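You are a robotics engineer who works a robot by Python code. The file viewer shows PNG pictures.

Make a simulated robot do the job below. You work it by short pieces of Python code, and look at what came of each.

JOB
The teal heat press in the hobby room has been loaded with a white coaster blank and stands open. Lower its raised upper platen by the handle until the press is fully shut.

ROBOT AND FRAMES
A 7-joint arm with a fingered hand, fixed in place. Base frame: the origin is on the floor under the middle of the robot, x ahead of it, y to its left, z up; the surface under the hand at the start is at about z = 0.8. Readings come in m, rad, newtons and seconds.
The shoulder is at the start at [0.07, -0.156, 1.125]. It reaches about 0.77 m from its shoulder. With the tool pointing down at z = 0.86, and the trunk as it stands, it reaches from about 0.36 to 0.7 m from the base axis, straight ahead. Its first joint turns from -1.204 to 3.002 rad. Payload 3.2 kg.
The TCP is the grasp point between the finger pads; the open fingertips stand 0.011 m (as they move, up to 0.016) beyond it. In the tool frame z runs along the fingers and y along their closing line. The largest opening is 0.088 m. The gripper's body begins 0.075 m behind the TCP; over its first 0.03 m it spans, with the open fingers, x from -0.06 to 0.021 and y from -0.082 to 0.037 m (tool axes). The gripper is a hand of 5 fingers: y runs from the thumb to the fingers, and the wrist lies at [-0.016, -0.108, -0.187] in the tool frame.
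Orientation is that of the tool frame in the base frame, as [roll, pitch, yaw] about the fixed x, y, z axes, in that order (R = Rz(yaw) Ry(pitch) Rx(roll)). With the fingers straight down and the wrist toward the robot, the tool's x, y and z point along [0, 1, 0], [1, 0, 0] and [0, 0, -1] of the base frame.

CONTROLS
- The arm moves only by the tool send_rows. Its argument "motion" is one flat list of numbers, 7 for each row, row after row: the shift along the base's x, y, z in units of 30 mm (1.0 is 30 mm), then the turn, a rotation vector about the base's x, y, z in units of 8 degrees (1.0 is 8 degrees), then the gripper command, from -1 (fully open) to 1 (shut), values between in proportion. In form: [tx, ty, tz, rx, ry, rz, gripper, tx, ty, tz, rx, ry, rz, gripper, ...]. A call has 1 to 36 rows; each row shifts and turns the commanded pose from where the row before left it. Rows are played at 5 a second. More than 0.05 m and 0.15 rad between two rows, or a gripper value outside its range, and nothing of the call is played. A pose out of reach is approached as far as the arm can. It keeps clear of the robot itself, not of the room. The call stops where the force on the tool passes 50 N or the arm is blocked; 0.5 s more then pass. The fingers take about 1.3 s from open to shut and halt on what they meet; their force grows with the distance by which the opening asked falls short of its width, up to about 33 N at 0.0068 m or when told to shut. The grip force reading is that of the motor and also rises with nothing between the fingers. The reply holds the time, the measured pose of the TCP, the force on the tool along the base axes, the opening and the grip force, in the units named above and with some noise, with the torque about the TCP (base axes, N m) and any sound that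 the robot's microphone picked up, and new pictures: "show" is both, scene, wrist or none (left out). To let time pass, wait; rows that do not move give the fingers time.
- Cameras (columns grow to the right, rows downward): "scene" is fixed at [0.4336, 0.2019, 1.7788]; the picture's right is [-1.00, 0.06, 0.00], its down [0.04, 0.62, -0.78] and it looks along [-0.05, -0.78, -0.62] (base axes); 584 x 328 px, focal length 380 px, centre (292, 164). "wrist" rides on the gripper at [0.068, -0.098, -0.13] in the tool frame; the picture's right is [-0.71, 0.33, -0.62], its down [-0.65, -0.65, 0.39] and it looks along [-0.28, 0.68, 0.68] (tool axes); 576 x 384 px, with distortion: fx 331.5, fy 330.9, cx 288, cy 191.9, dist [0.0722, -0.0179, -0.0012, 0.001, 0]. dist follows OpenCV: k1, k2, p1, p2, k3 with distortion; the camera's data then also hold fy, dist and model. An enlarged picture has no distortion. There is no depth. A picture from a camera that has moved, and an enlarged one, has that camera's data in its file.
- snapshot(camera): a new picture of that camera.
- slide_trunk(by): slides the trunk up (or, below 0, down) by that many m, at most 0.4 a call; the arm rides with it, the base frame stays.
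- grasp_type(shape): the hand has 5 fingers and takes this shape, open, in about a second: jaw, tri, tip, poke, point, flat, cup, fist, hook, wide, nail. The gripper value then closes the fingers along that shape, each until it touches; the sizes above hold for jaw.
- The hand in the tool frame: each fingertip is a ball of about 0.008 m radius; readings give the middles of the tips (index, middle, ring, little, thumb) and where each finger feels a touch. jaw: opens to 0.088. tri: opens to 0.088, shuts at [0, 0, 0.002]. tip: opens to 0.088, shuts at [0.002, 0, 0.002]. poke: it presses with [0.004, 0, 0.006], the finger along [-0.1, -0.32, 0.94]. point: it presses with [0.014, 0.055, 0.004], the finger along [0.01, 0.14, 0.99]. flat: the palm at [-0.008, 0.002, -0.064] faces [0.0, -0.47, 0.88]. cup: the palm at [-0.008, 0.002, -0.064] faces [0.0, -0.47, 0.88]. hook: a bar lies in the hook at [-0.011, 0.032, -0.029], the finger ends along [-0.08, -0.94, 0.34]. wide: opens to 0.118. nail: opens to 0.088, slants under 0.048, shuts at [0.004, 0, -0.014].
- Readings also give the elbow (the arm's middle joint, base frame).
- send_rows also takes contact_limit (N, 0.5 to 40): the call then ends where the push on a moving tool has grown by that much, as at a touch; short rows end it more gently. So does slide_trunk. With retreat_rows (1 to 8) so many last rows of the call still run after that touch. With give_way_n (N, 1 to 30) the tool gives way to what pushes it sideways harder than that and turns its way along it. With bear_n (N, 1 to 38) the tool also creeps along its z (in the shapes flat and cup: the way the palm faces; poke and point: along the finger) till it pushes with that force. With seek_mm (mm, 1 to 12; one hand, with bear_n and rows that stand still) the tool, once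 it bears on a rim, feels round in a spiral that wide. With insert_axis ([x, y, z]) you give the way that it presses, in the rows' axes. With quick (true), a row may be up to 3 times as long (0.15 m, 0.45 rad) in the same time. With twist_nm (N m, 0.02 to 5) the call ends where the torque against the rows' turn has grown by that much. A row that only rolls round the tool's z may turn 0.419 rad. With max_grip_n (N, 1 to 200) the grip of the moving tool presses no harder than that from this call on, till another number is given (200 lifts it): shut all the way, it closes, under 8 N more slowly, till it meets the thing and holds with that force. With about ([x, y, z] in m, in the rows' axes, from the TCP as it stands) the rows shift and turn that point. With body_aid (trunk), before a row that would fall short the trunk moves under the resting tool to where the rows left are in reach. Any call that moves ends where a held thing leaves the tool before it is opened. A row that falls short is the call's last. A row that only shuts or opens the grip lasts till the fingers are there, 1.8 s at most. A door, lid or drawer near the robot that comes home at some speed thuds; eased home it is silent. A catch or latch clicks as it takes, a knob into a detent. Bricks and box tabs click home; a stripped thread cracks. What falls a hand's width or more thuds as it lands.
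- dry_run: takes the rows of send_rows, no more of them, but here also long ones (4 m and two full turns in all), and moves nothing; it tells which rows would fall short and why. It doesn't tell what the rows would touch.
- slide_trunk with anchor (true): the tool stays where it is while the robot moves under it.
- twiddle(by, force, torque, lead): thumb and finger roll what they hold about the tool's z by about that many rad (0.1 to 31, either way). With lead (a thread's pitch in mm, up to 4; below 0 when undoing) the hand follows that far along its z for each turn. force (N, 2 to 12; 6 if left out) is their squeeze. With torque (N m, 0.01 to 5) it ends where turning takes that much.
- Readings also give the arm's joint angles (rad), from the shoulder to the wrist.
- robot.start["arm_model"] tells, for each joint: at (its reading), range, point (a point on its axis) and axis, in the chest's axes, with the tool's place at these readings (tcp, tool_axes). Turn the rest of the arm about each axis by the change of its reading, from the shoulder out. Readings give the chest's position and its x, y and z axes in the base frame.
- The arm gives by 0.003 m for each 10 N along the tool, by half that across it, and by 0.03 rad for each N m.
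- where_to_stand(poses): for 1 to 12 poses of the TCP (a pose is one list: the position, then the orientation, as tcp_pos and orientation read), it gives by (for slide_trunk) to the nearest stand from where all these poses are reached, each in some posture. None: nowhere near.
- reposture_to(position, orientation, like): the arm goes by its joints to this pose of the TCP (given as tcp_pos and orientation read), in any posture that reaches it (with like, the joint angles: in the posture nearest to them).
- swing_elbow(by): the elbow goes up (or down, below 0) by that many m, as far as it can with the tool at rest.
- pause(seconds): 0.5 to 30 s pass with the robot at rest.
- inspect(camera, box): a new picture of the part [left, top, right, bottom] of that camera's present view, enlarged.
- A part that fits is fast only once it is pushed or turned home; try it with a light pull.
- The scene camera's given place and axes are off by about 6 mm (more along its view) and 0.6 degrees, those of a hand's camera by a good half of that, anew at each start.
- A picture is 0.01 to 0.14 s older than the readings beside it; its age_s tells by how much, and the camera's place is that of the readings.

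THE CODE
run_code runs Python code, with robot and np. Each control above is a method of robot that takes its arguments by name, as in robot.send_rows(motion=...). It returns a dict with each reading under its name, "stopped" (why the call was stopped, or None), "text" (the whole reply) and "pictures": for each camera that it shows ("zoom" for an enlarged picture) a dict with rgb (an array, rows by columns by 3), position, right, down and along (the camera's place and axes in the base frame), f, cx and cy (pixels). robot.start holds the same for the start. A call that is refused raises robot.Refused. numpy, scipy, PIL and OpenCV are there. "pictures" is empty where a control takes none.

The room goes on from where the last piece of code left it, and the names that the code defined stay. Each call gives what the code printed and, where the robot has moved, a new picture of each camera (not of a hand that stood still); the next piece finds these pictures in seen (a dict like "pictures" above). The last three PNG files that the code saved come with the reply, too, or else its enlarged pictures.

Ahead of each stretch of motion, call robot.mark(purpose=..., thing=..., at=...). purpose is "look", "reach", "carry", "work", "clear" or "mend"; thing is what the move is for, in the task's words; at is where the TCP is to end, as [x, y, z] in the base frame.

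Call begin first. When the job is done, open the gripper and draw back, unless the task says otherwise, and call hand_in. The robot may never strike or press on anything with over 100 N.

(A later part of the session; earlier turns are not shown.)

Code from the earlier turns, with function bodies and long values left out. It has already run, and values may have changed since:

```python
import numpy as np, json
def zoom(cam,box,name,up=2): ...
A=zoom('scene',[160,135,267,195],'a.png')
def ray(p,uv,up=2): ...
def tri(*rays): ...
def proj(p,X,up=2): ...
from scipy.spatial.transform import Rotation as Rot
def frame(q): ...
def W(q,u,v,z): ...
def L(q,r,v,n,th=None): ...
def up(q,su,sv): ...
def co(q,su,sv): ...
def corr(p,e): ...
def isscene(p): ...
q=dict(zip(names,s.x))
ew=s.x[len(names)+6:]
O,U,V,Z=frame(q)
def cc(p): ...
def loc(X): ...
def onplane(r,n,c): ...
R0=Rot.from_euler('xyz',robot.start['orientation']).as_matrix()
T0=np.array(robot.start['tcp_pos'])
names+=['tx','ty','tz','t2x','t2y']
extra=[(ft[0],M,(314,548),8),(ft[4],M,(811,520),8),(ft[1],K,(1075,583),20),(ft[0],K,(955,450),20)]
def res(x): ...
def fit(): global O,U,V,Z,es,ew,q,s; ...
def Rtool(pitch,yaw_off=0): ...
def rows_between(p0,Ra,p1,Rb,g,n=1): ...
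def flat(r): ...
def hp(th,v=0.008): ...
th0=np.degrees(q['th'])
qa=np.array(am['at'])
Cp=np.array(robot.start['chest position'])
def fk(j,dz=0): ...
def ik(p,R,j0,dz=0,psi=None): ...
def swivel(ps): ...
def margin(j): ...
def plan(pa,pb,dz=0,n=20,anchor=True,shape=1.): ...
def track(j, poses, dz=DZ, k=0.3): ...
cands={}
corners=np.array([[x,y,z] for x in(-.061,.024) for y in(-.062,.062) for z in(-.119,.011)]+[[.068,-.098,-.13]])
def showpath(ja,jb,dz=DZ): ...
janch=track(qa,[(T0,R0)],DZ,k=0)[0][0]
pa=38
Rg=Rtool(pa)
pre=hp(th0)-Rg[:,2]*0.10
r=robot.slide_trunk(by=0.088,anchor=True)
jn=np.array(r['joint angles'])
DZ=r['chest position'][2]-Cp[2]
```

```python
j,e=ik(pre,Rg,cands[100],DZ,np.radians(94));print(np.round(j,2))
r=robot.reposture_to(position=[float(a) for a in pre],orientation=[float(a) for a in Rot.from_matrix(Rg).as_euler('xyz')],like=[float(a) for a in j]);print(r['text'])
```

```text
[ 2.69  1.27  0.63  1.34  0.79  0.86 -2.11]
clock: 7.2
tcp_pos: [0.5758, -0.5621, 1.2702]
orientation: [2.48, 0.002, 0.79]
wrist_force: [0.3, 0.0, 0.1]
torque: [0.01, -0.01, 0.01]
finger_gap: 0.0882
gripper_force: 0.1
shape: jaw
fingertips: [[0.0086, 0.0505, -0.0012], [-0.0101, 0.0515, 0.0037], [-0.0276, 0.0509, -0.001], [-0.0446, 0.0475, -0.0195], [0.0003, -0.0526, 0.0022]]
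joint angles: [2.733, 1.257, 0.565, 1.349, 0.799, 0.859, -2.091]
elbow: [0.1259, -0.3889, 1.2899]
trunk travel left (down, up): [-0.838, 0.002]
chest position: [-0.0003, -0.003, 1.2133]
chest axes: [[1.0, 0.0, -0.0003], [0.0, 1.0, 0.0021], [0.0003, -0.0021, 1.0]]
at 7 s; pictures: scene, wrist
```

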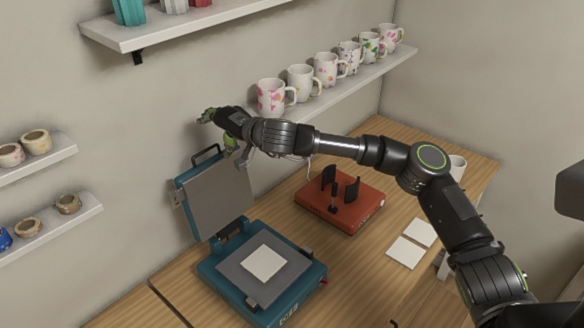

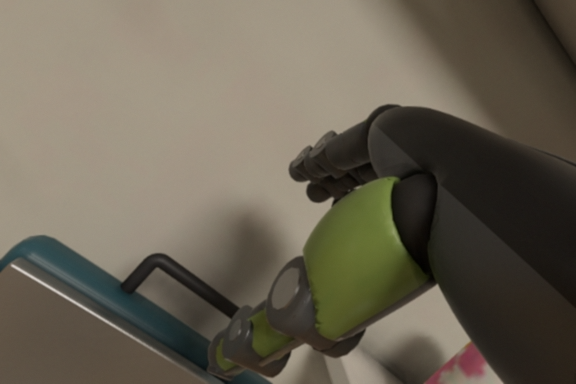

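```python
r1=r
from PIL import ImageDraw
N=zoom('wrist',[0,215,255,384],'n.png')
Q=zoom('scene',[170,95,295,180],'q.png')
pp={'elbL':L(q,q['Hr'],q['Hw'],q['Hn']),'mid':L(q,q['Hr'],0,q['Hn']),'baseL':L(q,q['Hb'],q['Hw'],q['Hn']),'upFL':up(q,-1,1),'upFR':up(q,-1,-1)}
R1=Rot.from_euler('xyz',r1['orientation']).as_matrix();T1=np.array(r1['tcp_pos'])
def corrw(p,Rn,e):
    Rr=Rn@R0.T
    return corr(p,np.r_[Rr@e[:3],Rr@e[3:]])
for k,X in pp.items(): print(k,proj(N,X).round(),proj(corrw(N,R1,ew),X).round(),proj(cc(Q),X).round())
for t in r1['fingertips']: print(proj(cc(Q),T1+R1@np.array(t)).round())
```

```text
n.png {'position': [0.5105, -0.4023, 1.3123], 'right': [-0.5822, -0.4161, 0.6985], 'down': [-0.656, -0.2672, -0.7059], 'along': [0.4803, -0.8692, -0.1173], 'f': 765.9, 'cx': 645.5, 'cy': -52.2, 'age_s': 0.035}
q.png {'position': [0.4336, 0.2019, 1.7788], 'right': [-0.9983, 0.0586, 0.0], 'down': [0.0365, 0.6222, -0.782], 'along': [-0.0458, -0.7807, -0.6233], 'f': 1465.8, 'cx': 521.6, 'cy': 266.3, 'age_s': 0.107}
elbL [716. 198.] [690. 193.] [275. 487.]
mid [927. 353.] [911. 354.] [374. 432.]
baseL [594. 332.] [563. 332.] [296. 555.]
upFL [117. 218.] [ 54. 213.] [208. 685.]
upFR [1248.  946.] [1247.  972.] [658. 416.]
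[328. 194.]
[370. 175.]
[419. 148.]
[485. 108.]
[540. 454.]
at 7 s; pictures: n.png, q.png
```

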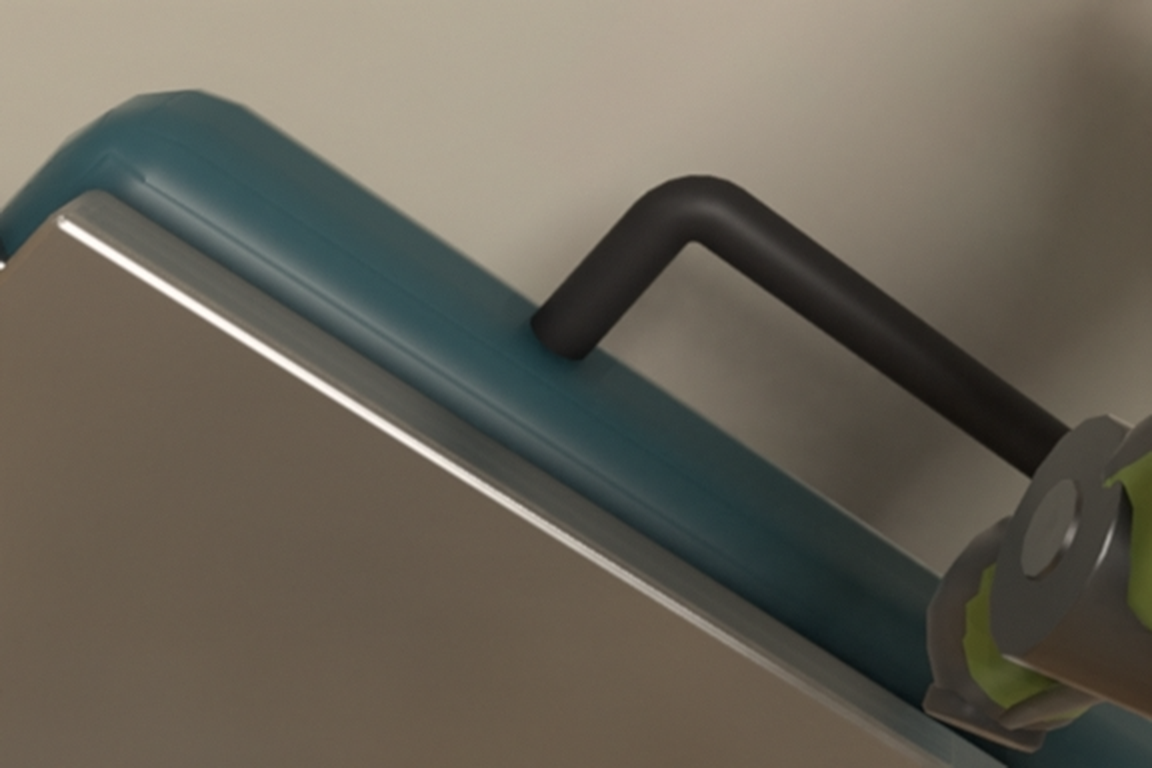

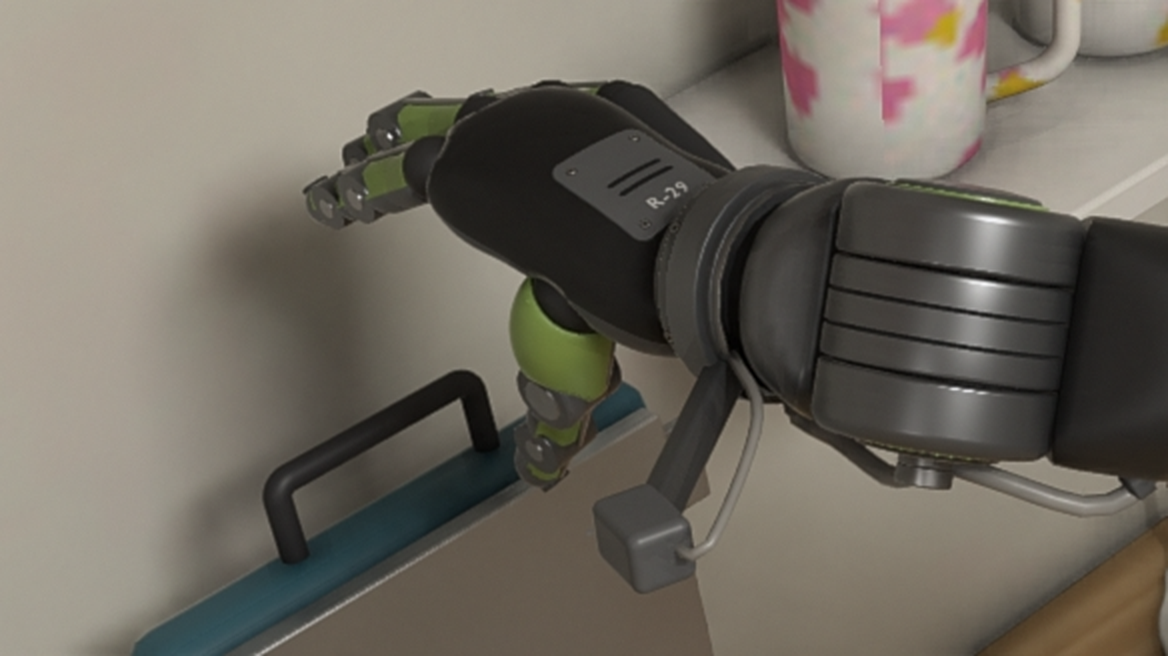

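```python
ft1=[T1+R1@np.array(t) for t in r1['fingertips']]
extra+=[(ft1[0],Q,(327,205),7),(ft1[4],Q,(541,464),7)]
obs2=[(lambda q:L(q,q['Hr'],q['Hw'],q['Hn']),(696,203)),(lambda q:L(q,q['Hb'],q['Hw'],q['Hn']),(562,335)),(lambda q:up(q,-1,1),(62,223))]
res_old=res
def res(x):
    q=dict(zip(names,x));ew=x[len(names)+6:len(names)+12]
    p=corrw(N,R1,ew);r=[]
    for f,uv in obs2: r+=list((proj(p,f(q))-np.array(uv))/6)
    # a point on the bar's middle line
    a=proj(p,L(q,q['Hr'],q['Hw'],q['Hn']));b=proj(p,L(q,q['Hr'],-q['Hw'],q['Hn']));d=(b-a)/np.linalg.norm(b-a);m=np.array([1050,452])-a
    r.append((d[0]*m[1]-d[1]*m[0])/6)
    return np.r_[res_old(x),r]
fit()
th0=np.degrees(q['th'])
print('bar dia',58/2/N['f']*((L(q,q['Hr'],.02,q['Hn'])-N['position'])@N['along']))
print('bar in tool',R1.T@(hp(th0,0)-T1))
```

```text
{'x': (0.473, 0.0015), 'y': (-0.4721, 0.0025), 'z': (0.8848, 0.0037), 'yaw': (-0.7819, 0.003), 'a': (0.0978, 0.0006), 'b': (0.098, 0.0005), 'cu': (0.0002, 0.0007), 'cv': (0.0002, 0.0004), 'ca': (0.0473, 0.0003), 'ch': (0.01, 0.0011), 'hu': (0.1449, 0.0012), 'hz': (0.0327, 0.0013), 'pv': (0.0409, 0.0006), 'th': (1.7479, 0.007), 'ua': (0.0977, 0.0008), 'ub': (0.0983, 0.0006), 'uz': (0.0109, 0.0019), 'Hr': (0.2794, 0.0019), 'Hn': (0.0038, 0.0016), 'Hw': (0.0416, 0.0003), 'Hb': (0.2525, 0.0018), 'mu1': (-0.0807, 0.0008), 'mu2': (-0.0527, 0.0008), 'mv1': (0.1061, 0.0006), 'mv2': (0.1194, 0.0007), 'mz': (0.0189, 0.0011), 'tx': (0.8286, 0.0037), 'ty': (-0.5046, 0.0036), 'tz': (0.8012, 0.0054), 't2x': (0.8375, 0.0038), 't2y': (-0.4952, 0.0036)}
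[ 0.0041  0.0039  0.0045 -0.0051  0.0032 -0.0033] [ 0.0065 -0.0047 -0.0073  0.0004  0.0025 -0.0029] 100.14499183062492 -44.799529833954765 22.22773536694015
[ 0.1  0.1  0.2  0.2  0.3 -0.1 -1.3  0.7 -0.1  0.6 -0.4  0.9  0.4  0.4 -0.  -1.1 -0.2 -0.9  0.8  0.8  0.9 -0.7  0.4 -0.4  2.2 -1.6 -2.4  0.1  0.5 -0.5  0.4
 -0.2  0.  -0.2 -0.9  1.   0.4 -0.1 -0.4 -0.6]
handle [ 0.61345015 -0.61152801  1.1918505 ] closed [ 0.37762997 -0.37735229  0.9213659 ] hinge [ 0.57585736 -0.57419737  0.91753321]
bar dia 0.009082427845600543
bar in tool [-0.00845475  0.00040529  0.09963764]
at 7 s; pictures: none, as the robot has not moved
```

```python
pa,pb=32,62
DEP=0.005
def pitch_at(th): return pa+(pb-pa)*np.interp(th,[0,20,th0],[1,.93,0])
def gp(th,dep=DEP,dr=0):
    R=Rtool(pitch_at(th));return L(q,q['Hr']+dr,0.009,q['Hn'],np.radians(th))+R[:,2]*dep,R
def seq(poses,g):
    rows=[]
    for i in range(len(poses)-1): rows+=rows_between(*poses[i],*poses[i+1],g[i] if hasattr(g,'__len__') else g)
    return rows
def interp(P0,P1,fr):
    w=Rot.from_matrix(P1[1]@P0[1].T).as_rotvec()
    return [(P0[0]+(P1[0]-P0[0])*f,Rot.from_rotvec(w*f).as_matrix()@P0[1]) for f in fr]
cmd=(pre,Rg)
app=interp(cmd,gp(th0,0),[0,.1,.26,.44,.61,.76,.88,.96,1])
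arc=[gp(t) for t in np.linspace(th0,-2,26)]
for pb in (55,62,68):
    arc=[gp(t) for t in np.linspace(th0,-2,26)]
    back=(arc[-1][0]-0.07*U+0.07*Z,arc[-1][1])
    print(pb,robot.dry_run(motion=flat(seq(app+arc+[back],.4)))['text'])
pb=62
```

```text
55 every row is in reach
fingertips at the last pose, as now bent (base frame): [[0.363, -0.337, 1.02], [0.353, -0.354, 1.019], [0.337, -0.364, 1.021], [0.313, -0.364, 1.029], [0.317, -0.304, 0.935]]
62 every row is in reach
fingertips at the last pose, as now bent (base frame): [[0.36, -0.334, 1.024], [0.35, -0.351, 1.024], [0.334, -0.361, 1.025], [0.309, -0.36, 1.03], [0.321, -0.309, 0.932]]
68 every row is in reach
fingertips at the last pose, as now bent (base frame): [[0.357, -0.331, 1.026], [0.346, -0.348, 1.027], [0.331, -0.358, 1.027], [0.305, -0.356, 1.031], [0.325, -0.313, 0.931]]
at 7 s; pictures: scene, wrist
```

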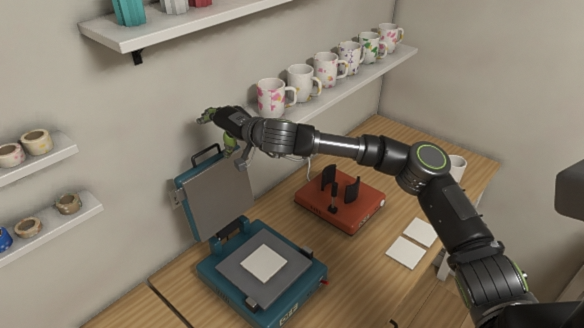

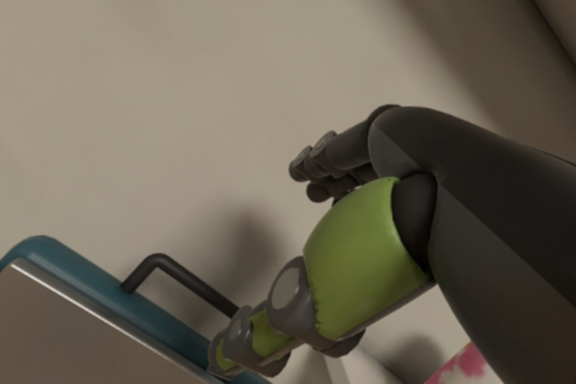

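```python
robot.mark(purpose='reach',thing='handle of the heat press',at=[float(a) for a in app[-1][0]])
r=robot.send_rows(motion=flat(seq(app,[-.5,0,.3,.41,.41,.41,.41,.41])));print(r['text']);cmd=app[-1];print(cmd[0])
def state(r):
    R=Rot.from_euler('xyz',r['orientation']).as_matrix();T=np.array(r['tcp_pos']);return T,R
T,R=state(r);print('bar in tool',R.T@(hp(th0,0)-T))
Q2=zoom('scene',[170,115,270,185],'q.png')
N2=zoom('wrist',[130,130,400,330],'n.png')
```

```text
clock: 9.2
tcp_pos: [0.6199, -0.6049, 1.1914]
orientation: [2.579, -0.004, 0.789]
wrist_force: [-0.5, 0.5, -0.1]
torque: [-0.01, -0.01, -0.02]
finger_gap: 0.0222
gripper_force: 0.1
shape: jaw
fingertips: [[0.0081, 0.0185, 0.0034], [-0.0097, 0.0203, 0.0048], [-0.0277, 0.0209, 0.0007], [-0.0437, 0.0221, -0.0113], [-0.0003, -0.0205, 0.0031]]
joint angles: [2.288, 1.026, 0.59, 0.887, 1.159, 0.555, -2.154]
elbow: [0.1909, -0.3612, 1.2878]
joints allow a turn about the tool's z of: [0.698, -0.175]
trunk travel left (down, up): [-0.838, 0.002]
chest position: [0.0002, -0.003, 1.2133]
chest axes: [[1.0, 0.0, -0.0007], [0.0, 1.0, 0.0022], [0.0007, -0.0022, 1.0]]
[ 0.6197918  -0.60514182  1.1918505 ]
bar in tool [-0.00924596  0.0003384  -0.00036293]
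q.png {'position': [0.4336, 0.2019, 1.7788], 'right': [-0.9983, 0.0586, 0.0], 'down': [0.0365, 0.6222, -0.782], 'along': [-0.0458, -0.7807, -0.6233], 'f': 1779.9, 'cx': 629.4, 'cy': 229.6, 'age_s': 0.068}
n.png {'position': [0.5587, -0.4505, 1.252], 'right': [-0.5364, -0.4697, 0.7012], 'down': [-0.7009, -0.2149, -0.6801], 'along': [0.4701, -0.8562, -0.214], 'f': 640.6, 'cx': 331.2, 'cy': 119.3, 'age_s': 0.029}
at 9 s; pictures: scene, wrist, q.png, n.png
```

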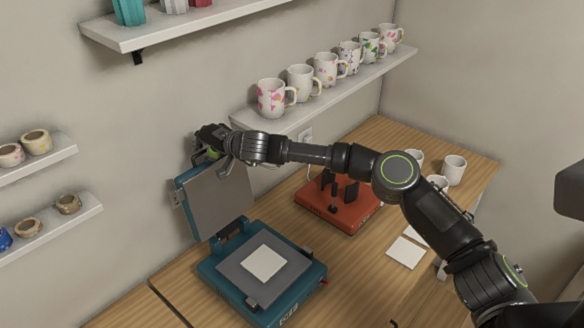

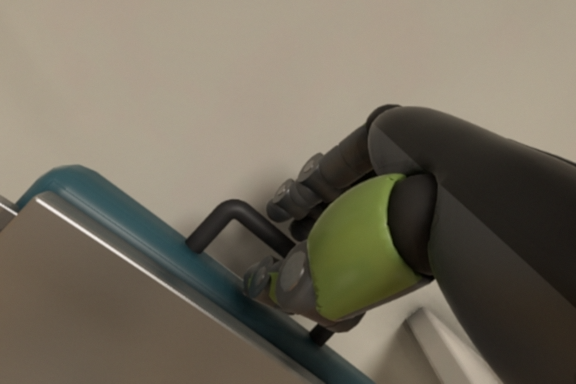

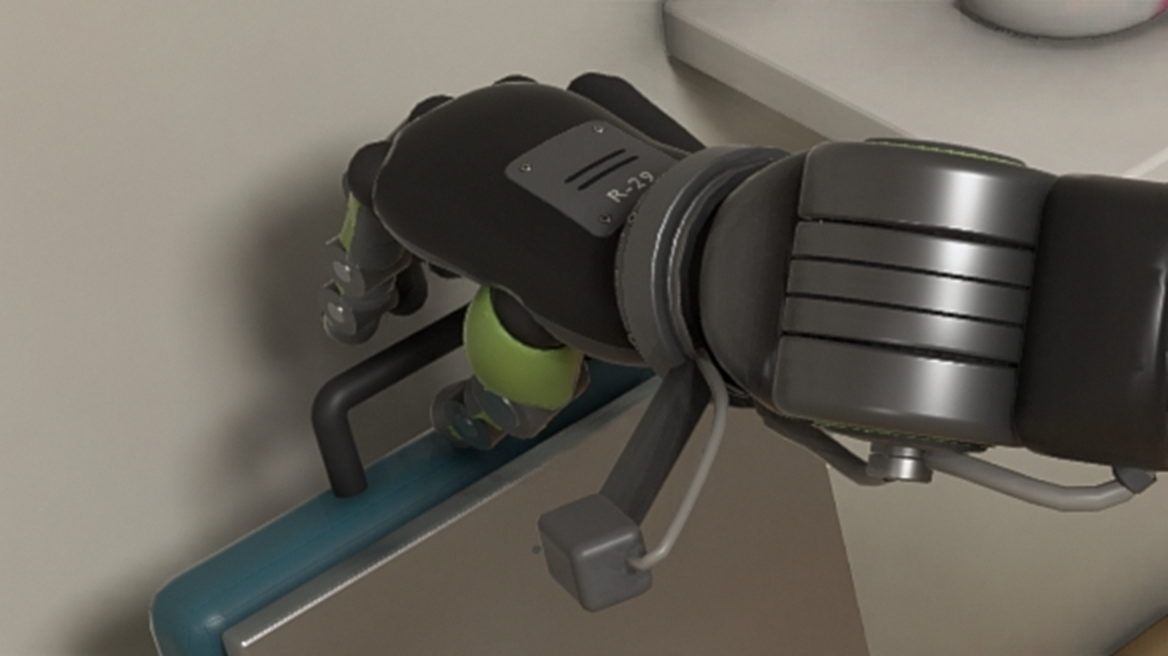

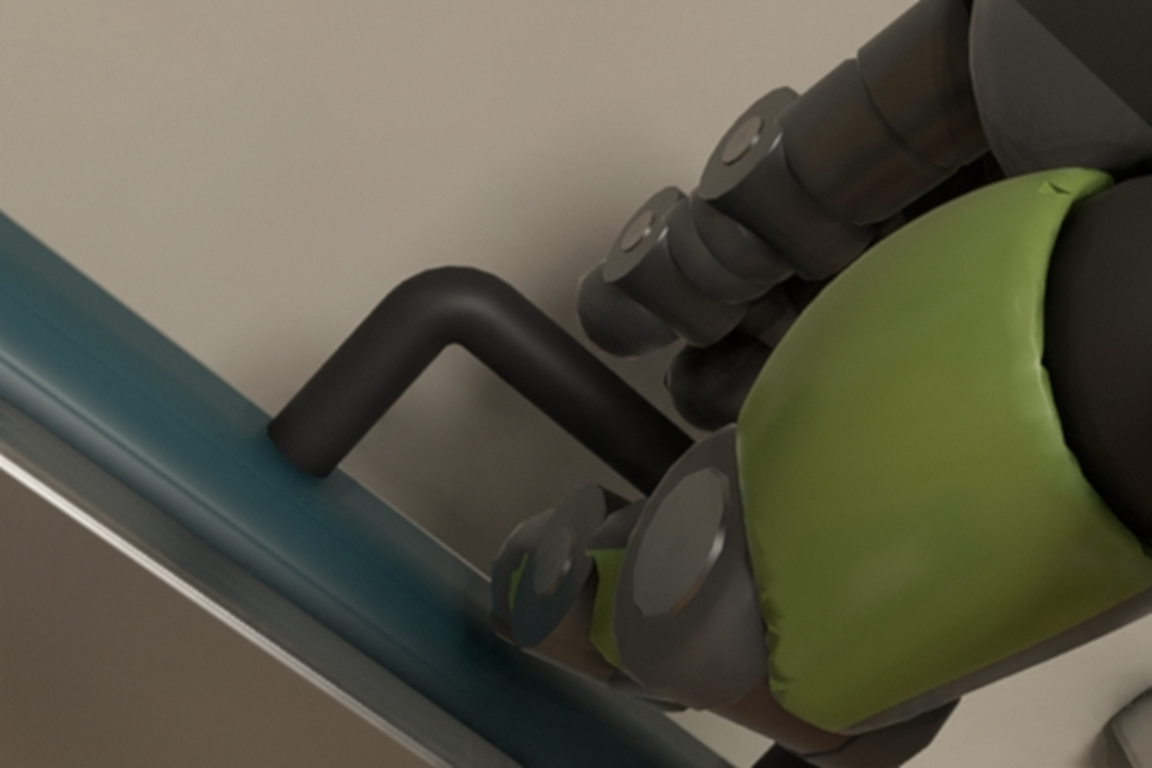

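```python
T2,R2=state(r)
pw=corrw(N2,R2,ew)
for k,X,o in [('elbL',L(q,q['Hr'],q['Hw'],q['Hn']),(455,295)),('baseL',L(q,q['Hb'],q['Hw'],q['Hn']),(301,448))]: print(k,proj(pw,X).round(),o)
for t in r['fingertips']: print(proj(pw,T2+R2@np.array(t)).round(),proj(cc(Q2),T2+R2@np.array(t)).round())
X,e=tri(ray(pw,(455,295)),ray(corrw(N,R1,ew),(696,203)),ray(cc(A),(355,250)));print(R2.T@(X-T2),e)
```

```text
elbL [444. 306.] (455, 295)
baseL [296. 467.] (301, 448)
[624. 335.] [354. 321.]
[712. 407.] [401. 291.]
[818. 472.] [453. 255.]
[956. 510.] [505. 207.]
[560. 612.] [464. 414.]
[ 0.03237093 -0.00011773 -0.00223831] [np.float64(0.0009529713322054645), np.float64(0.0012026724813691814), np.float64(0.0003480767747390992)]
at 9 s; pictures: none, as the robot has not moved
```

```python
DEP=0.003
g0=gp(th0,DEP)
robot.mark(purpose='reach',thing='handle of the heat press',at=[float(a) for a in g0[0]])
r=robot.send_rows(motion=flat(seq([cmd,g0,g0,g0],[.75,1,1])));cmd=g0;print(r['text'])
N2=zoom('wrist',[130,130,400,330],'n.png')
```

```text
clock: 10.9
tcp_pos: [0.6229, -0.6072, 1.1884]
orientation: [2.581, -0.005, 0.791]
wrist_force: [2.1, -1.6, -0.6]
mean force: [0.85, -0.98, 0.52]
torque: [-0.02, -0.04, -0.01]
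finger_gap: 0.0015
gripper_force: 33.0
shape: jaw
fingertips: [[0.0081, 0.0096, 0.0009], [-0.0064, 0.0086, 0.0047], [-0.0274, 0.0116, 0.0006], [-0.0443, 0.0236, -0.0121], [-0.0009, -0.0083, 0.0021]]
touch: [[0.0077, 0.0064, -0.0008], [-0.0067, 0.0045, 0.0013], [-0.0273, 0.0059, -0.001], -, [-0.0008, -0.0038, -0.001]]
joint angles: [2.272, 1.021, 0.59, 0.871, 1.166, 0.545, -2.154]
elbow: [0.196, -0.3546, 1.2866]
joints allow a turn about the tool's z of: [0.698, -0.175]
trunk travel left (down, up): [-0.838, 0.002]
chest position: [0.0012, -0.0039, 1.2139]
chest axes: [[1.0, 0.0, -0.0014], [0.0, 1.0, 0.0027], [0.0014, -0.0027, 1.0]]
n.png {'position': [0.5606, -0.453, 1.248], 'right': [-0.5357, -0.4703, 0.7014], 'down': [-0.7011, -0.2152, -0.6798], 'along': [0.4706, -0.8559, -0.2143], 'f': 640.6, 'cx': 331.2, 'cy': 119.3, 'age_s': 0.028}
at 11 s; pictures: scene, wrist, n.png
```

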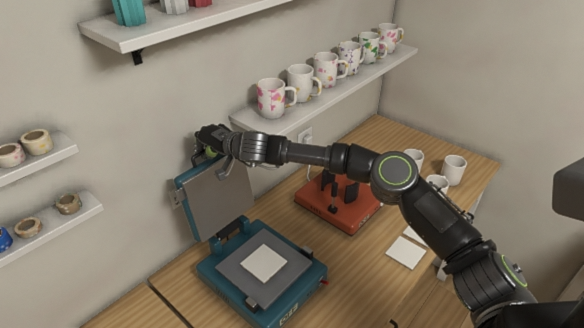

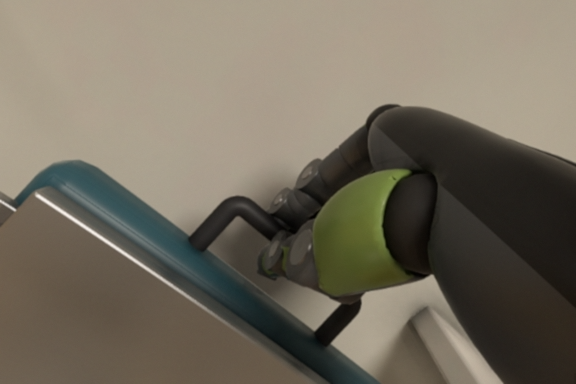

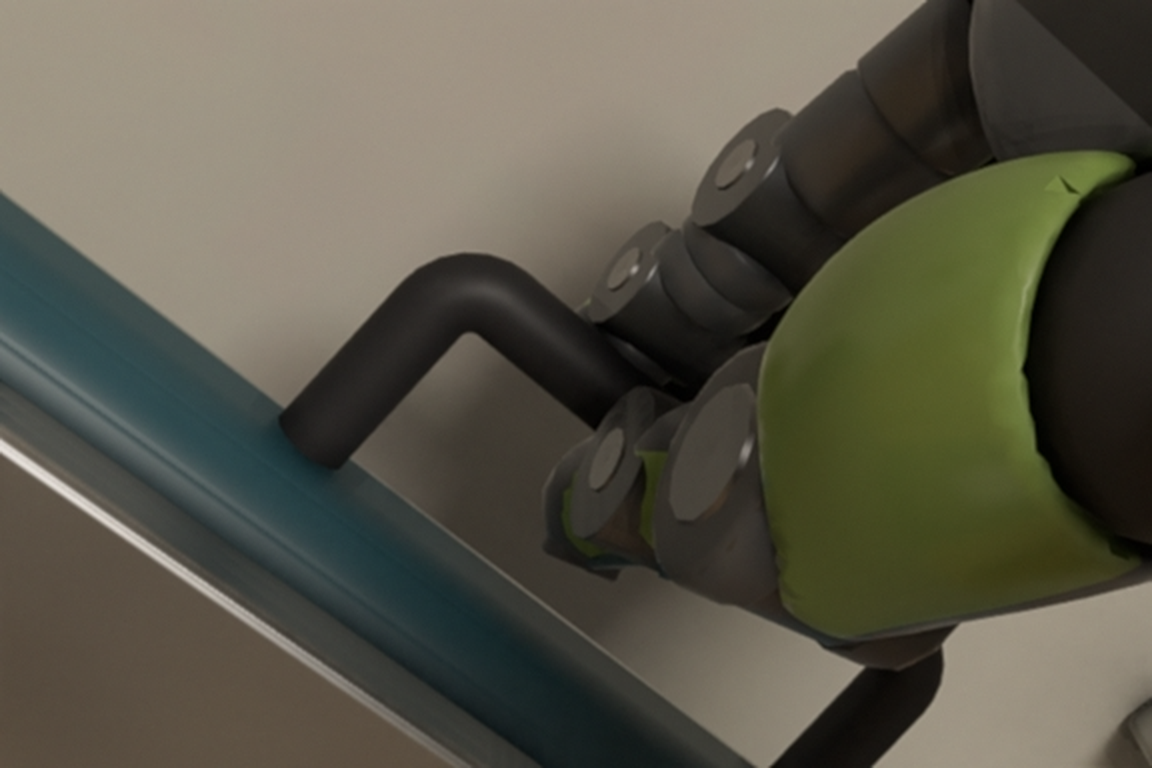

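```python
def report(r,th):
    T,R=state(r);Fv=np.array(r.get('mean force',r['wrist_force']));t=np.radians(th)
    er=-np.cos(t)*U+np.sin(t)*Z;en=np.sin(t)*U+np.cos(t)*Z
    print('F radial %.1f opening %.1f side %.1f'%(Fv@er,Fv@en,Fv@V),'lag r,n,v',np.round([(T-cmd[0])@er,(T-cmd[0])@en,(T-cmd[0])@V],4))
tl=[th0,99,97,94,90.5,87,83.5,80,76.5,73.5,71.5,70]
path=[gp(t,DEP) for t in tl]
robot.mark(purpose='work',thing='upper platen of the heat press, by its handle',at=[float(a) for a in gp(0,DEP)[0]])
r=robot.send_rows(motion=flat(seq(path,1)));cmd=path[-1];print(r['text']);report(r,70)
N2=zoom('wrist',[130,130,400,330],'n.png')
```

```text
clock: 13.7
tcp_pos: [0.5201, -0.5061, 1.1771]
orientation: [2.399, -0.001, 0.79]
wrist_force: [2.7, -3.8, -1.2]
torque: [-0.05, -0.06, 0.07]
finger_gap: 0.0008
gripper_force: 33.4
shape: jaw
fingertips: [[0.0094, 0.0098, 0.001], [-0.01, 0.0075, 0.0046], [-0.0267, 0.0098, 0.0009], [-0.0443, 0.023, -0.012], [0.0004, -0.0083, 0.0026]]
touch: [[0.0103, 0.0057, -0.0024], [-0.0096, 0.0053, 0.0008], [-0.0273, 0.0049, -0.0009], -, [-0.0001, -0.0043, -0.0007]]
joint angles: [2.655, 1.82, 0.707, 1.939, 0.229, 1.077, -1.988]
elbow: [0.0675, -0.4008, 1.1687]
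joints allow a turn about the tool's z of: [5.411, -0.524]
trunk travel left (down, up): [-0.838, 0.002]
chest position: [0.0018, -0.0035, 1.2175]
chest axes: [[1.0, -0.0001, -0.0012], [0.0001, 1.0, 0.0033], [0.0012, -0.0033, 1.0]]
F radial -2.7 opening 3.9 side -0.8 lag r,n,v [-0.0027  0.0015  0.    ]
n.png {'position': [0.4533, -0.3442, 1.2068], 'right': [-0.6248, -0.3779, 0.6833], 'down': [-0.612, -0.3065, -0.7291], 'along': [0.4849, -0.8736, -0.0398], 'f': 640.6, 'cx': 331.2, 'cy': 119.3, 'age_s': 0.042}
at 14 s; pictures: scene, wrist, n.png
```

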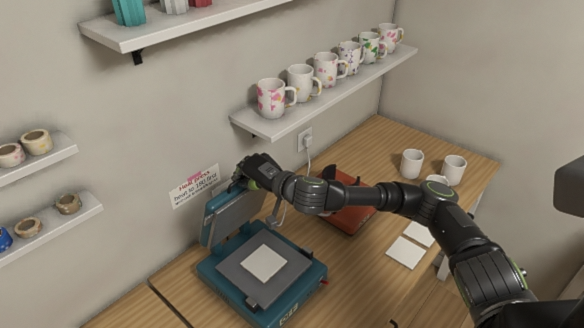

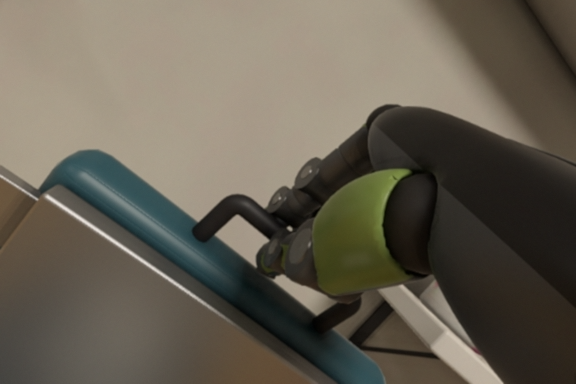

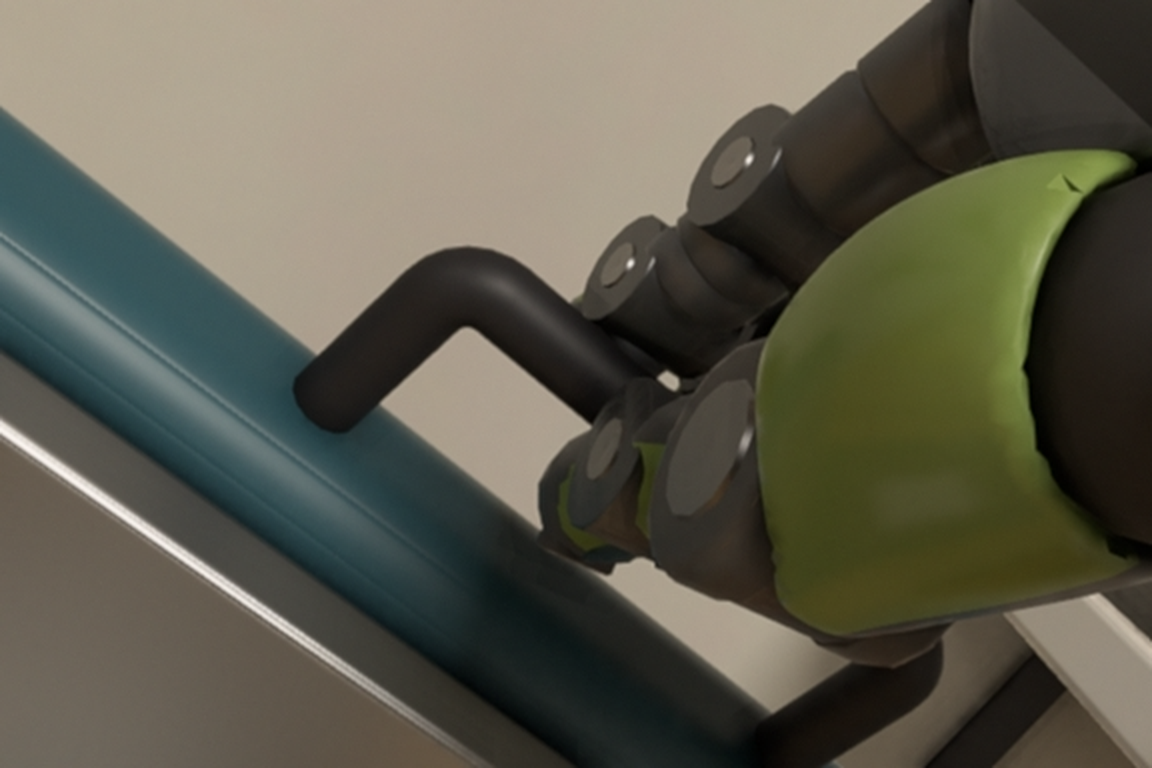

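```python
Sg=zoom('scene',[155,155,245,215],'s.png')
tl=[70,68.5,66,62.5,59,55.5,52,48.5,45,41.5,38,34.5,31,27.5,24,21,18.5,16.5,15]
path=[cmd]+[gp(t,DEP,-0.003*min(1,(i+1)/4)) for i,t in enumerate(tl[1:])]
rest=[gp(t,DEP,-0.003) for t in (12,9,6,3,0,-2,-4)]
print(robot.dry_run(motion=flat(seq(path+rest,1)))['text'])
```

```text
s.png {'position': [0.4336, 0.2019, 1.7788], 'right': [-0.9983, 0.0586, 0.0], 'down': [0.0365, 0.6222, -0.782], 'along': [-0.0458, -0.7807, -0.6233], 'f': 2076.5, 'cx': 794.9, 'cy': 49.2, 'age_s': 0.047}
every row is in reach
fingertips at the last pose, as now bent (base frame): [[0.398, -0.373, 0.909], [0.386, -0.387, 0.906], [0.373, -0.398, 0.909], [0.357, -0.406, 0.927], [0.387, -0.374, 0.893]]
at 14 s; pictures: scene, wrist, s.png
```

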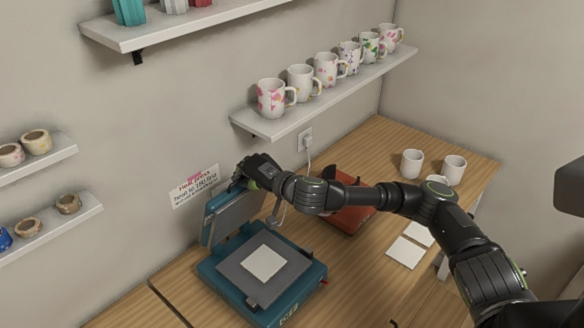

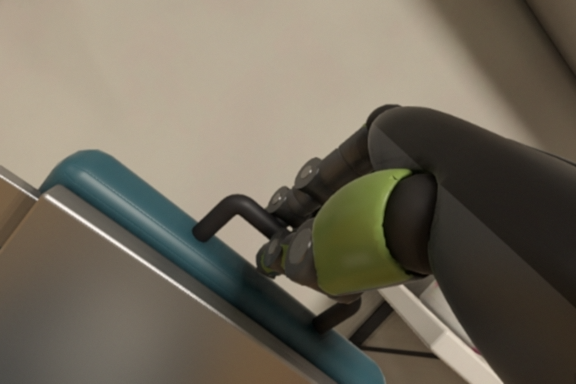

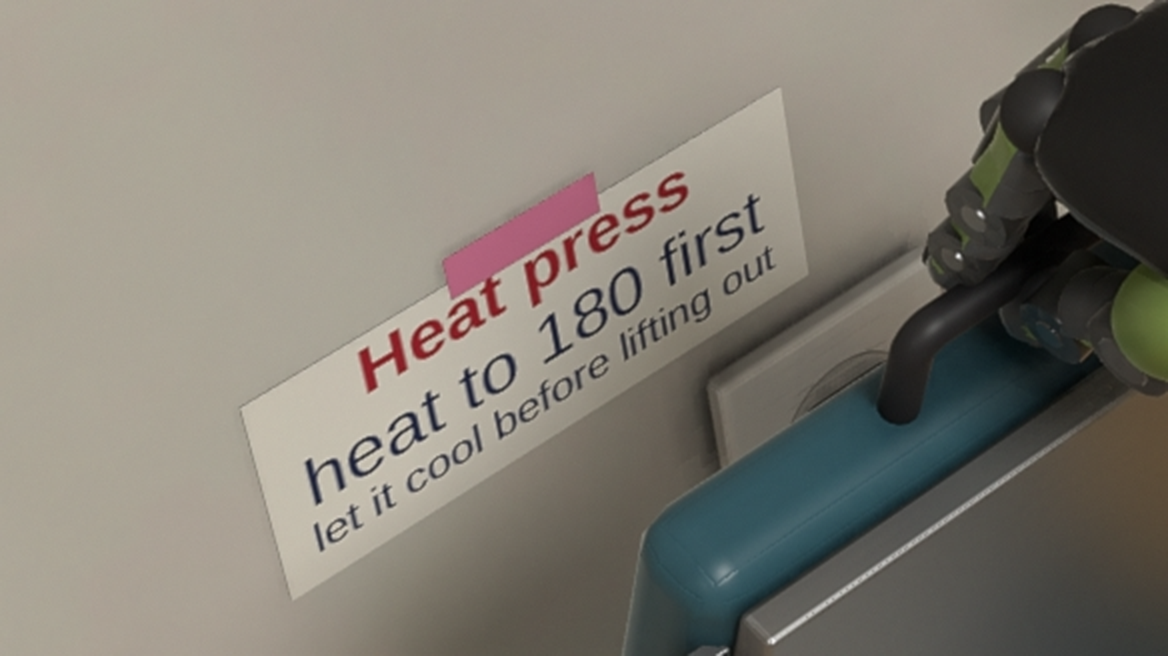

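```python
r=robot.send_rows(motion=flat(seq(path,1)));cmd=path[-1];print(r['text']);report(r,15)
N2=zoom('wrist',[0,100,400,384],'n.png')
Q2=zoom('scene',[180,190,380,328],'q.png')
```

```text
clock: 17.8
tcp_pos: [0.3966, -0.3828, 0.9901]
orientation: [2.086, 0.004, 0.797]
wrist_force: [6.1, -3.9, -0.3]
torque: [-0.11, 0.04, 0.15]
finger_gap: 0.0037
gripper_force: 33.0
shape: jaw
fingertips: [[0.0066, 0.0089, 0.0009], [-0.0091, 0.0063, 0.0036], [-0.0285, 0.0079, -0.0005], [-0.0454, 0.022, -0.0121], [-0.0007, -0.0058, 0.0012]]
touch: [[0.0065, 0.0056, -0.0055], [-0.0092, 0.0046, -0.0036], [-0.0285, 0.0063, -0.004], -, [-0.0007, -0.0028, -0.006]]
joint angles: [2.248, 2.265, 0.155, 2.272, -1.133, 1.281, -1.244]
elbow: [-0.0334, -0.3502, 1.0927]
joints allow a turn about the tool's z of: [1.396, -2.443]
trunk travel left (down, up): [-0.838, 0.002]
chest position: [0.0017, -0.0036, 1.2133]
chest axes: [[1.0, 0.0, -0.0015], [0.0, 1.0, 0.0029], [0.0015, -0.0029, 1.0]]
F radial -6.9 opening 1.5 side 1.5 lag r,n,v [-0.0015 -0.0008  0.0005]
n.png {'position': [0.3276, -0.2222, 0.9693], 'right': [-0.7641, -0.2377, 0.5997], 'down': [-0.4451, -0.4786, -0.7569], 'along': [0.4669, -0.8452, 0.2598], 'f': 455.8, 'cx': 392.6, 'cy': 125.1, 'age_s': 0.022}
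q.png {'position': [0.4336, 0.2019, 1.7788], 'right': [-0.9983, 0.0586, 0.0], 'down': [0.0365, 0.6222, -0.782], 'along': [-0.0458, -0.7807, -0.6233], 'f': 902.8, 'cx': 320.5, 'cy': -61.8, 'age_s': 0.06}
at 18 s; pictures: scene, wrist, n.png, q.png
```

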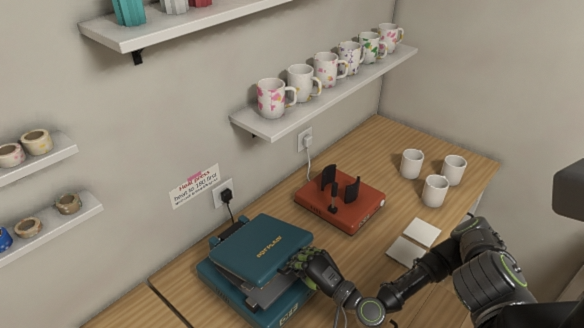

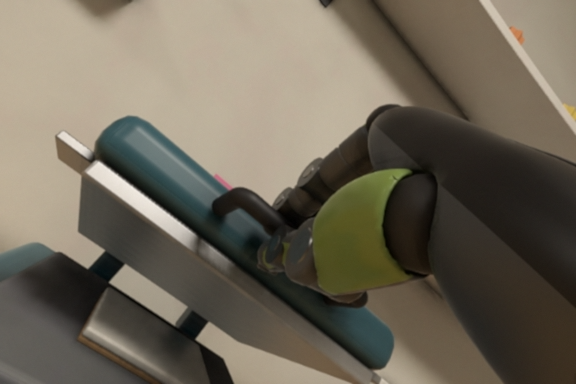

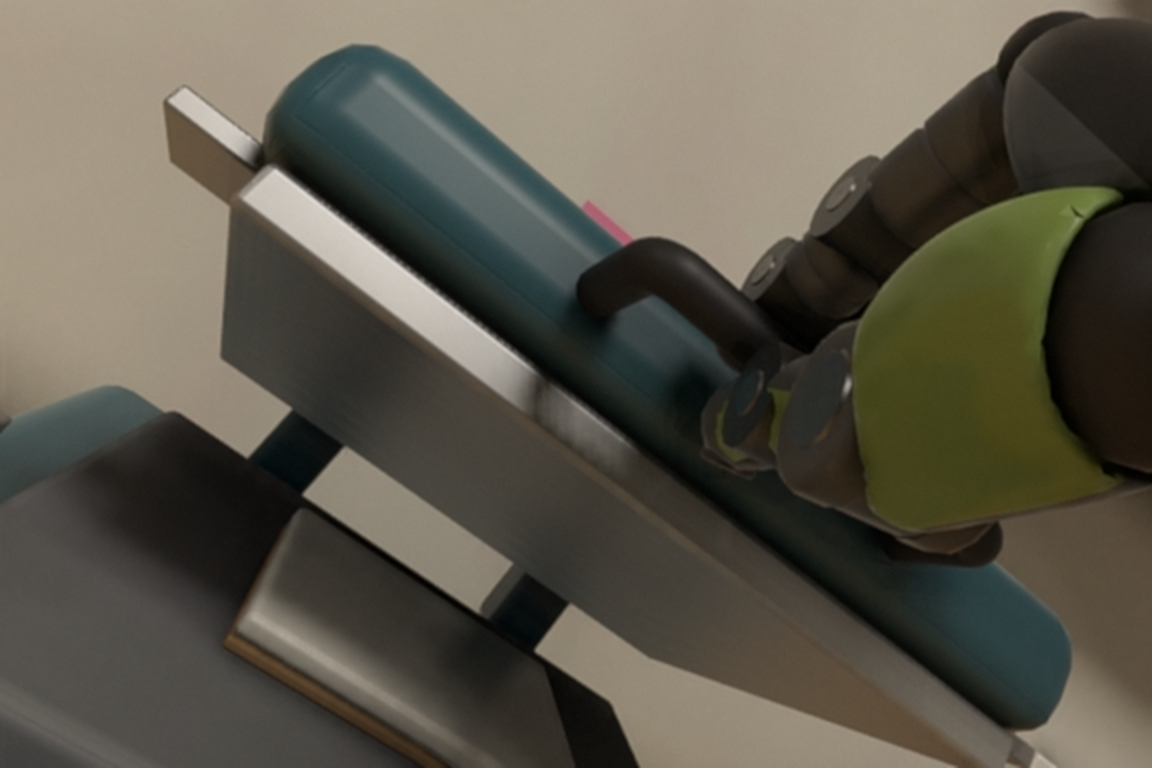

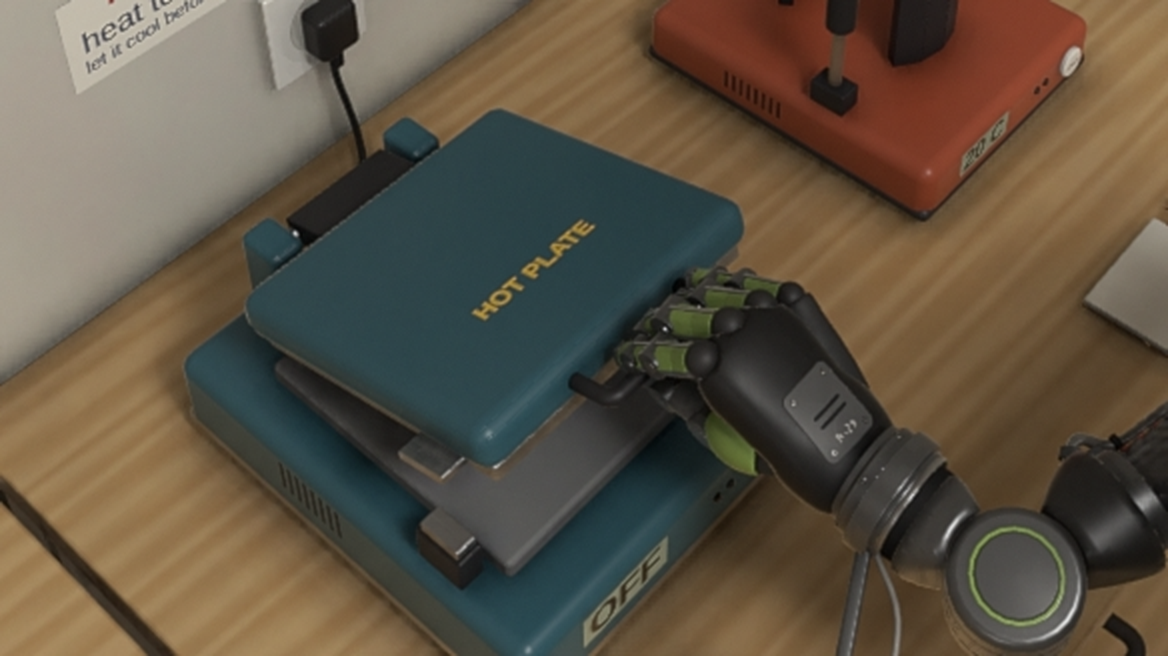

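```python
tl=[13.5,12,10.5,9,7.5,6,4.5,3.5,2.5,1.5,0.75,0,-0.75,-1.5,-2.25]
path=[cmd]+[gp(t,DEP,-0.003-0.002*min(1,(i+1)/3)) for i,t in enumerate(tl)]
r=robot.send_rows(motion=flat(seq(path,1)),contact_limit=12);print(r['text']);cmd=path[-1];report(r,0)
N2=zoom('wrist',[0,100,400,384],'n.png')
Q2=zoom('scene',[190,230,340,328],'q.png')
```

```text
clock: 21.9
tcp_pos: [0.3896, -0.3758, 0.9144]
orientation: [2.053, -0.001, 0.791]
wrist_force: [2.4, -3.8, 10.1]
torque: [0.04, 0.07, 0.16]
finger_gap: 0.0032
gripper_force: 33.1
shape: jaw
fingertips: [[0.0083, 0.0082, 0.0013], [-0.0106, 0.0055, 0.0031], [-0.0266, 0.0075, 0.0], [-0.0454, 0.022, -0.0121], [0.0002, -0.0035, 0.0004]]
touch: [[0.0088, 0.0074, -0.0069], [-0.0085, 0.0038, -0.0042], [-0.0273, 0.0065, -0.0062], -, [-0.0004, -0.002, -0.0075]]
joint angles: [2.468, 2.316, -0.162, 1.977, -1.328, 1.342, -1.052]
elbow: [-0.0111, -0.3347, 1.063]
joints allow a turn about the tool's z of: [1.571, -2.094]
trunk travel left (down, up): [-0.838, 0.002]
chest position: [-0.0007, -0.0025, 1.2125]
chest axes: [[1.0, -0.0001, 0.0008], [0.0001, 1.0, 0.0013], [-0.0008, -0.0013, 1.0]]
heard: click
F radial -4.4 opening 10.1 side -1.0 lag r,n,v [0.0003 0.0052 0.0005]
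n.png {'position': [0.3224, -0.2145, 0.8898], 'right': [-0.7808, -0.225, 0.5829], 'down': [-0.4267, -0.4894, -0.7605], 'along': [0.4564, -0.8425, 0.2861], 'f': 455.8, 'cx': 392.6, 'cy': 125.1, 'age_s': 0.048}
q.png {'position': [0.4336, 0.2019, 1.7788], 'right': [-0.9983, 0.0586, 0.0], 'down': [0.0365, 0.6222, -0.782], 'along': [-0.0458, -0.7807, -0.6233], 'f': 1271.3, 'cx': 382.4, 'cy': -220.9, 'age_s': 0.053}
at 22 s; pictures: scene, wrist, n.png, q.png
```

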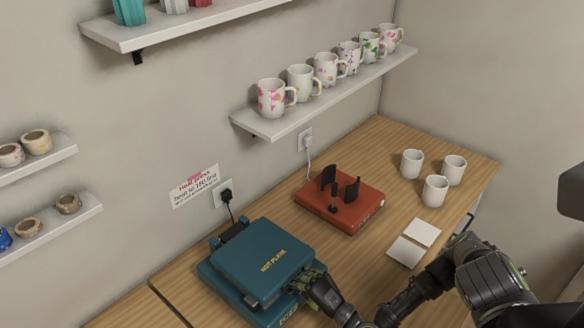

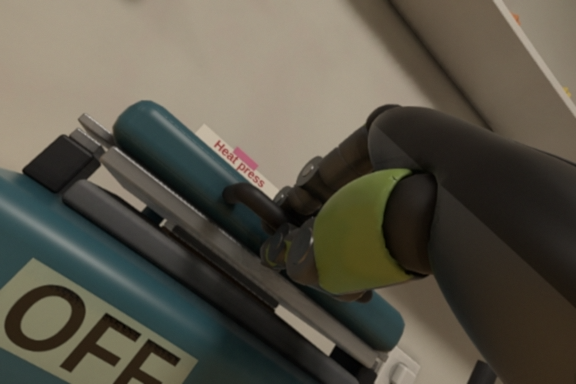

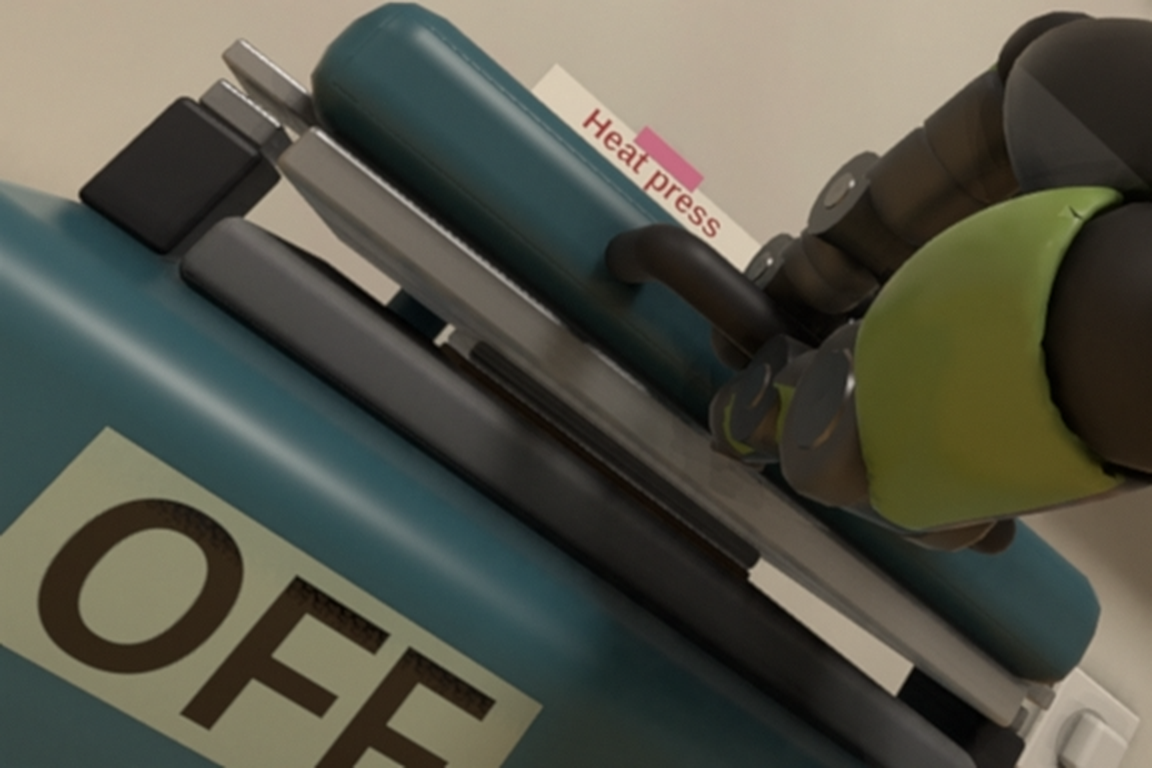

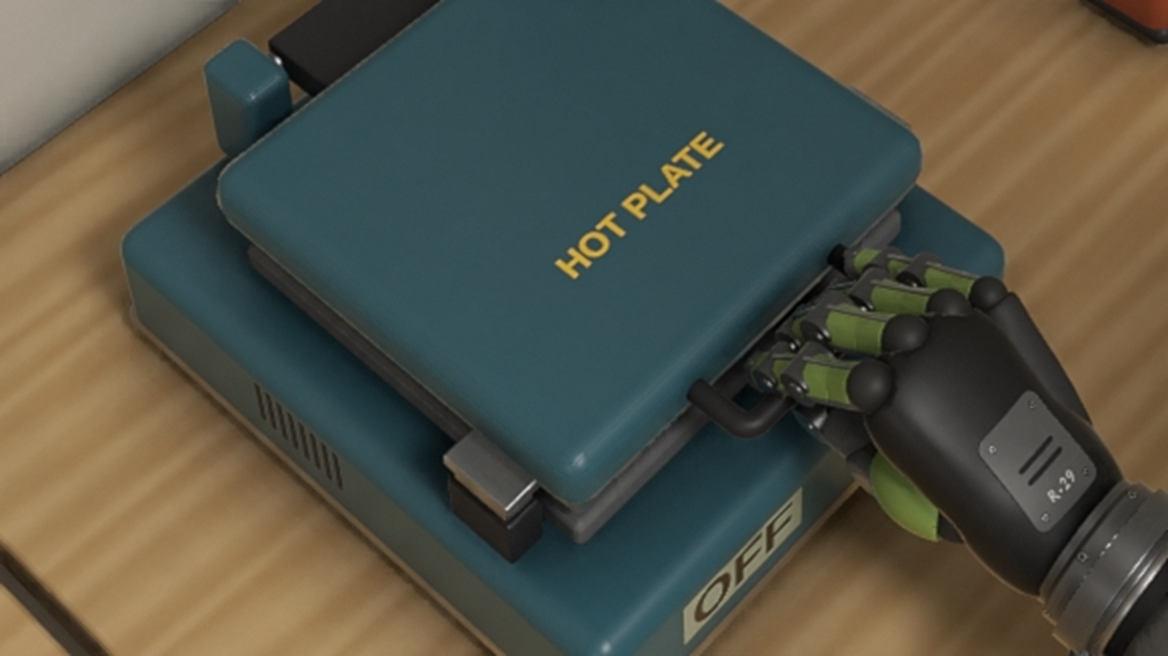

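```python
r3=r
Na=zoom('wrist',[45,100,145,170],'n.png')
Nb=zoom('wrist',[130,195,310,335],'n2.png')
Nc=zoom('wrist',[310,310,420,384],'n3.png')
```

```text
n.png {'position': [0.3224, -0.2145, 0.8898], 'right': [-0.7808, -0.225, 0.5829], 'down': [-0.4267, -0.4894, -0.7605], 'along': [0.4564, -0.8425, 0.2861], 'f': 1835.9, 'cx': 1330.9, 'cy': 500.8, 'age_s': 0.048}
n2.png {'position': [0.3224, -0.2145, 0.8898], 'right': [-0.7808, -0.225, 0.5829], 'down': [-0.4267, -0.4894, -0.7605], 'along': [0.4564, -0.8425, 0.2861], 'f': 918.0, 'cx': 473.3, 'cy': -8.7, 'age_s': 0.048}
n3.png {'position': [0.3224, -0.2145, 0.8898], 'right': [-0.7808, -0.225, 0.5829], 'down': [-0.4267, -0.4894, -0.7605], 'along': [0.4564, -0.8425, 0.2861], 'f': 1757.5, 'cx': -112.3, 'cy': -616.7, 'age_s': 0.048}
at 22 s; pictures: n.png, n2.png, n3.png
```

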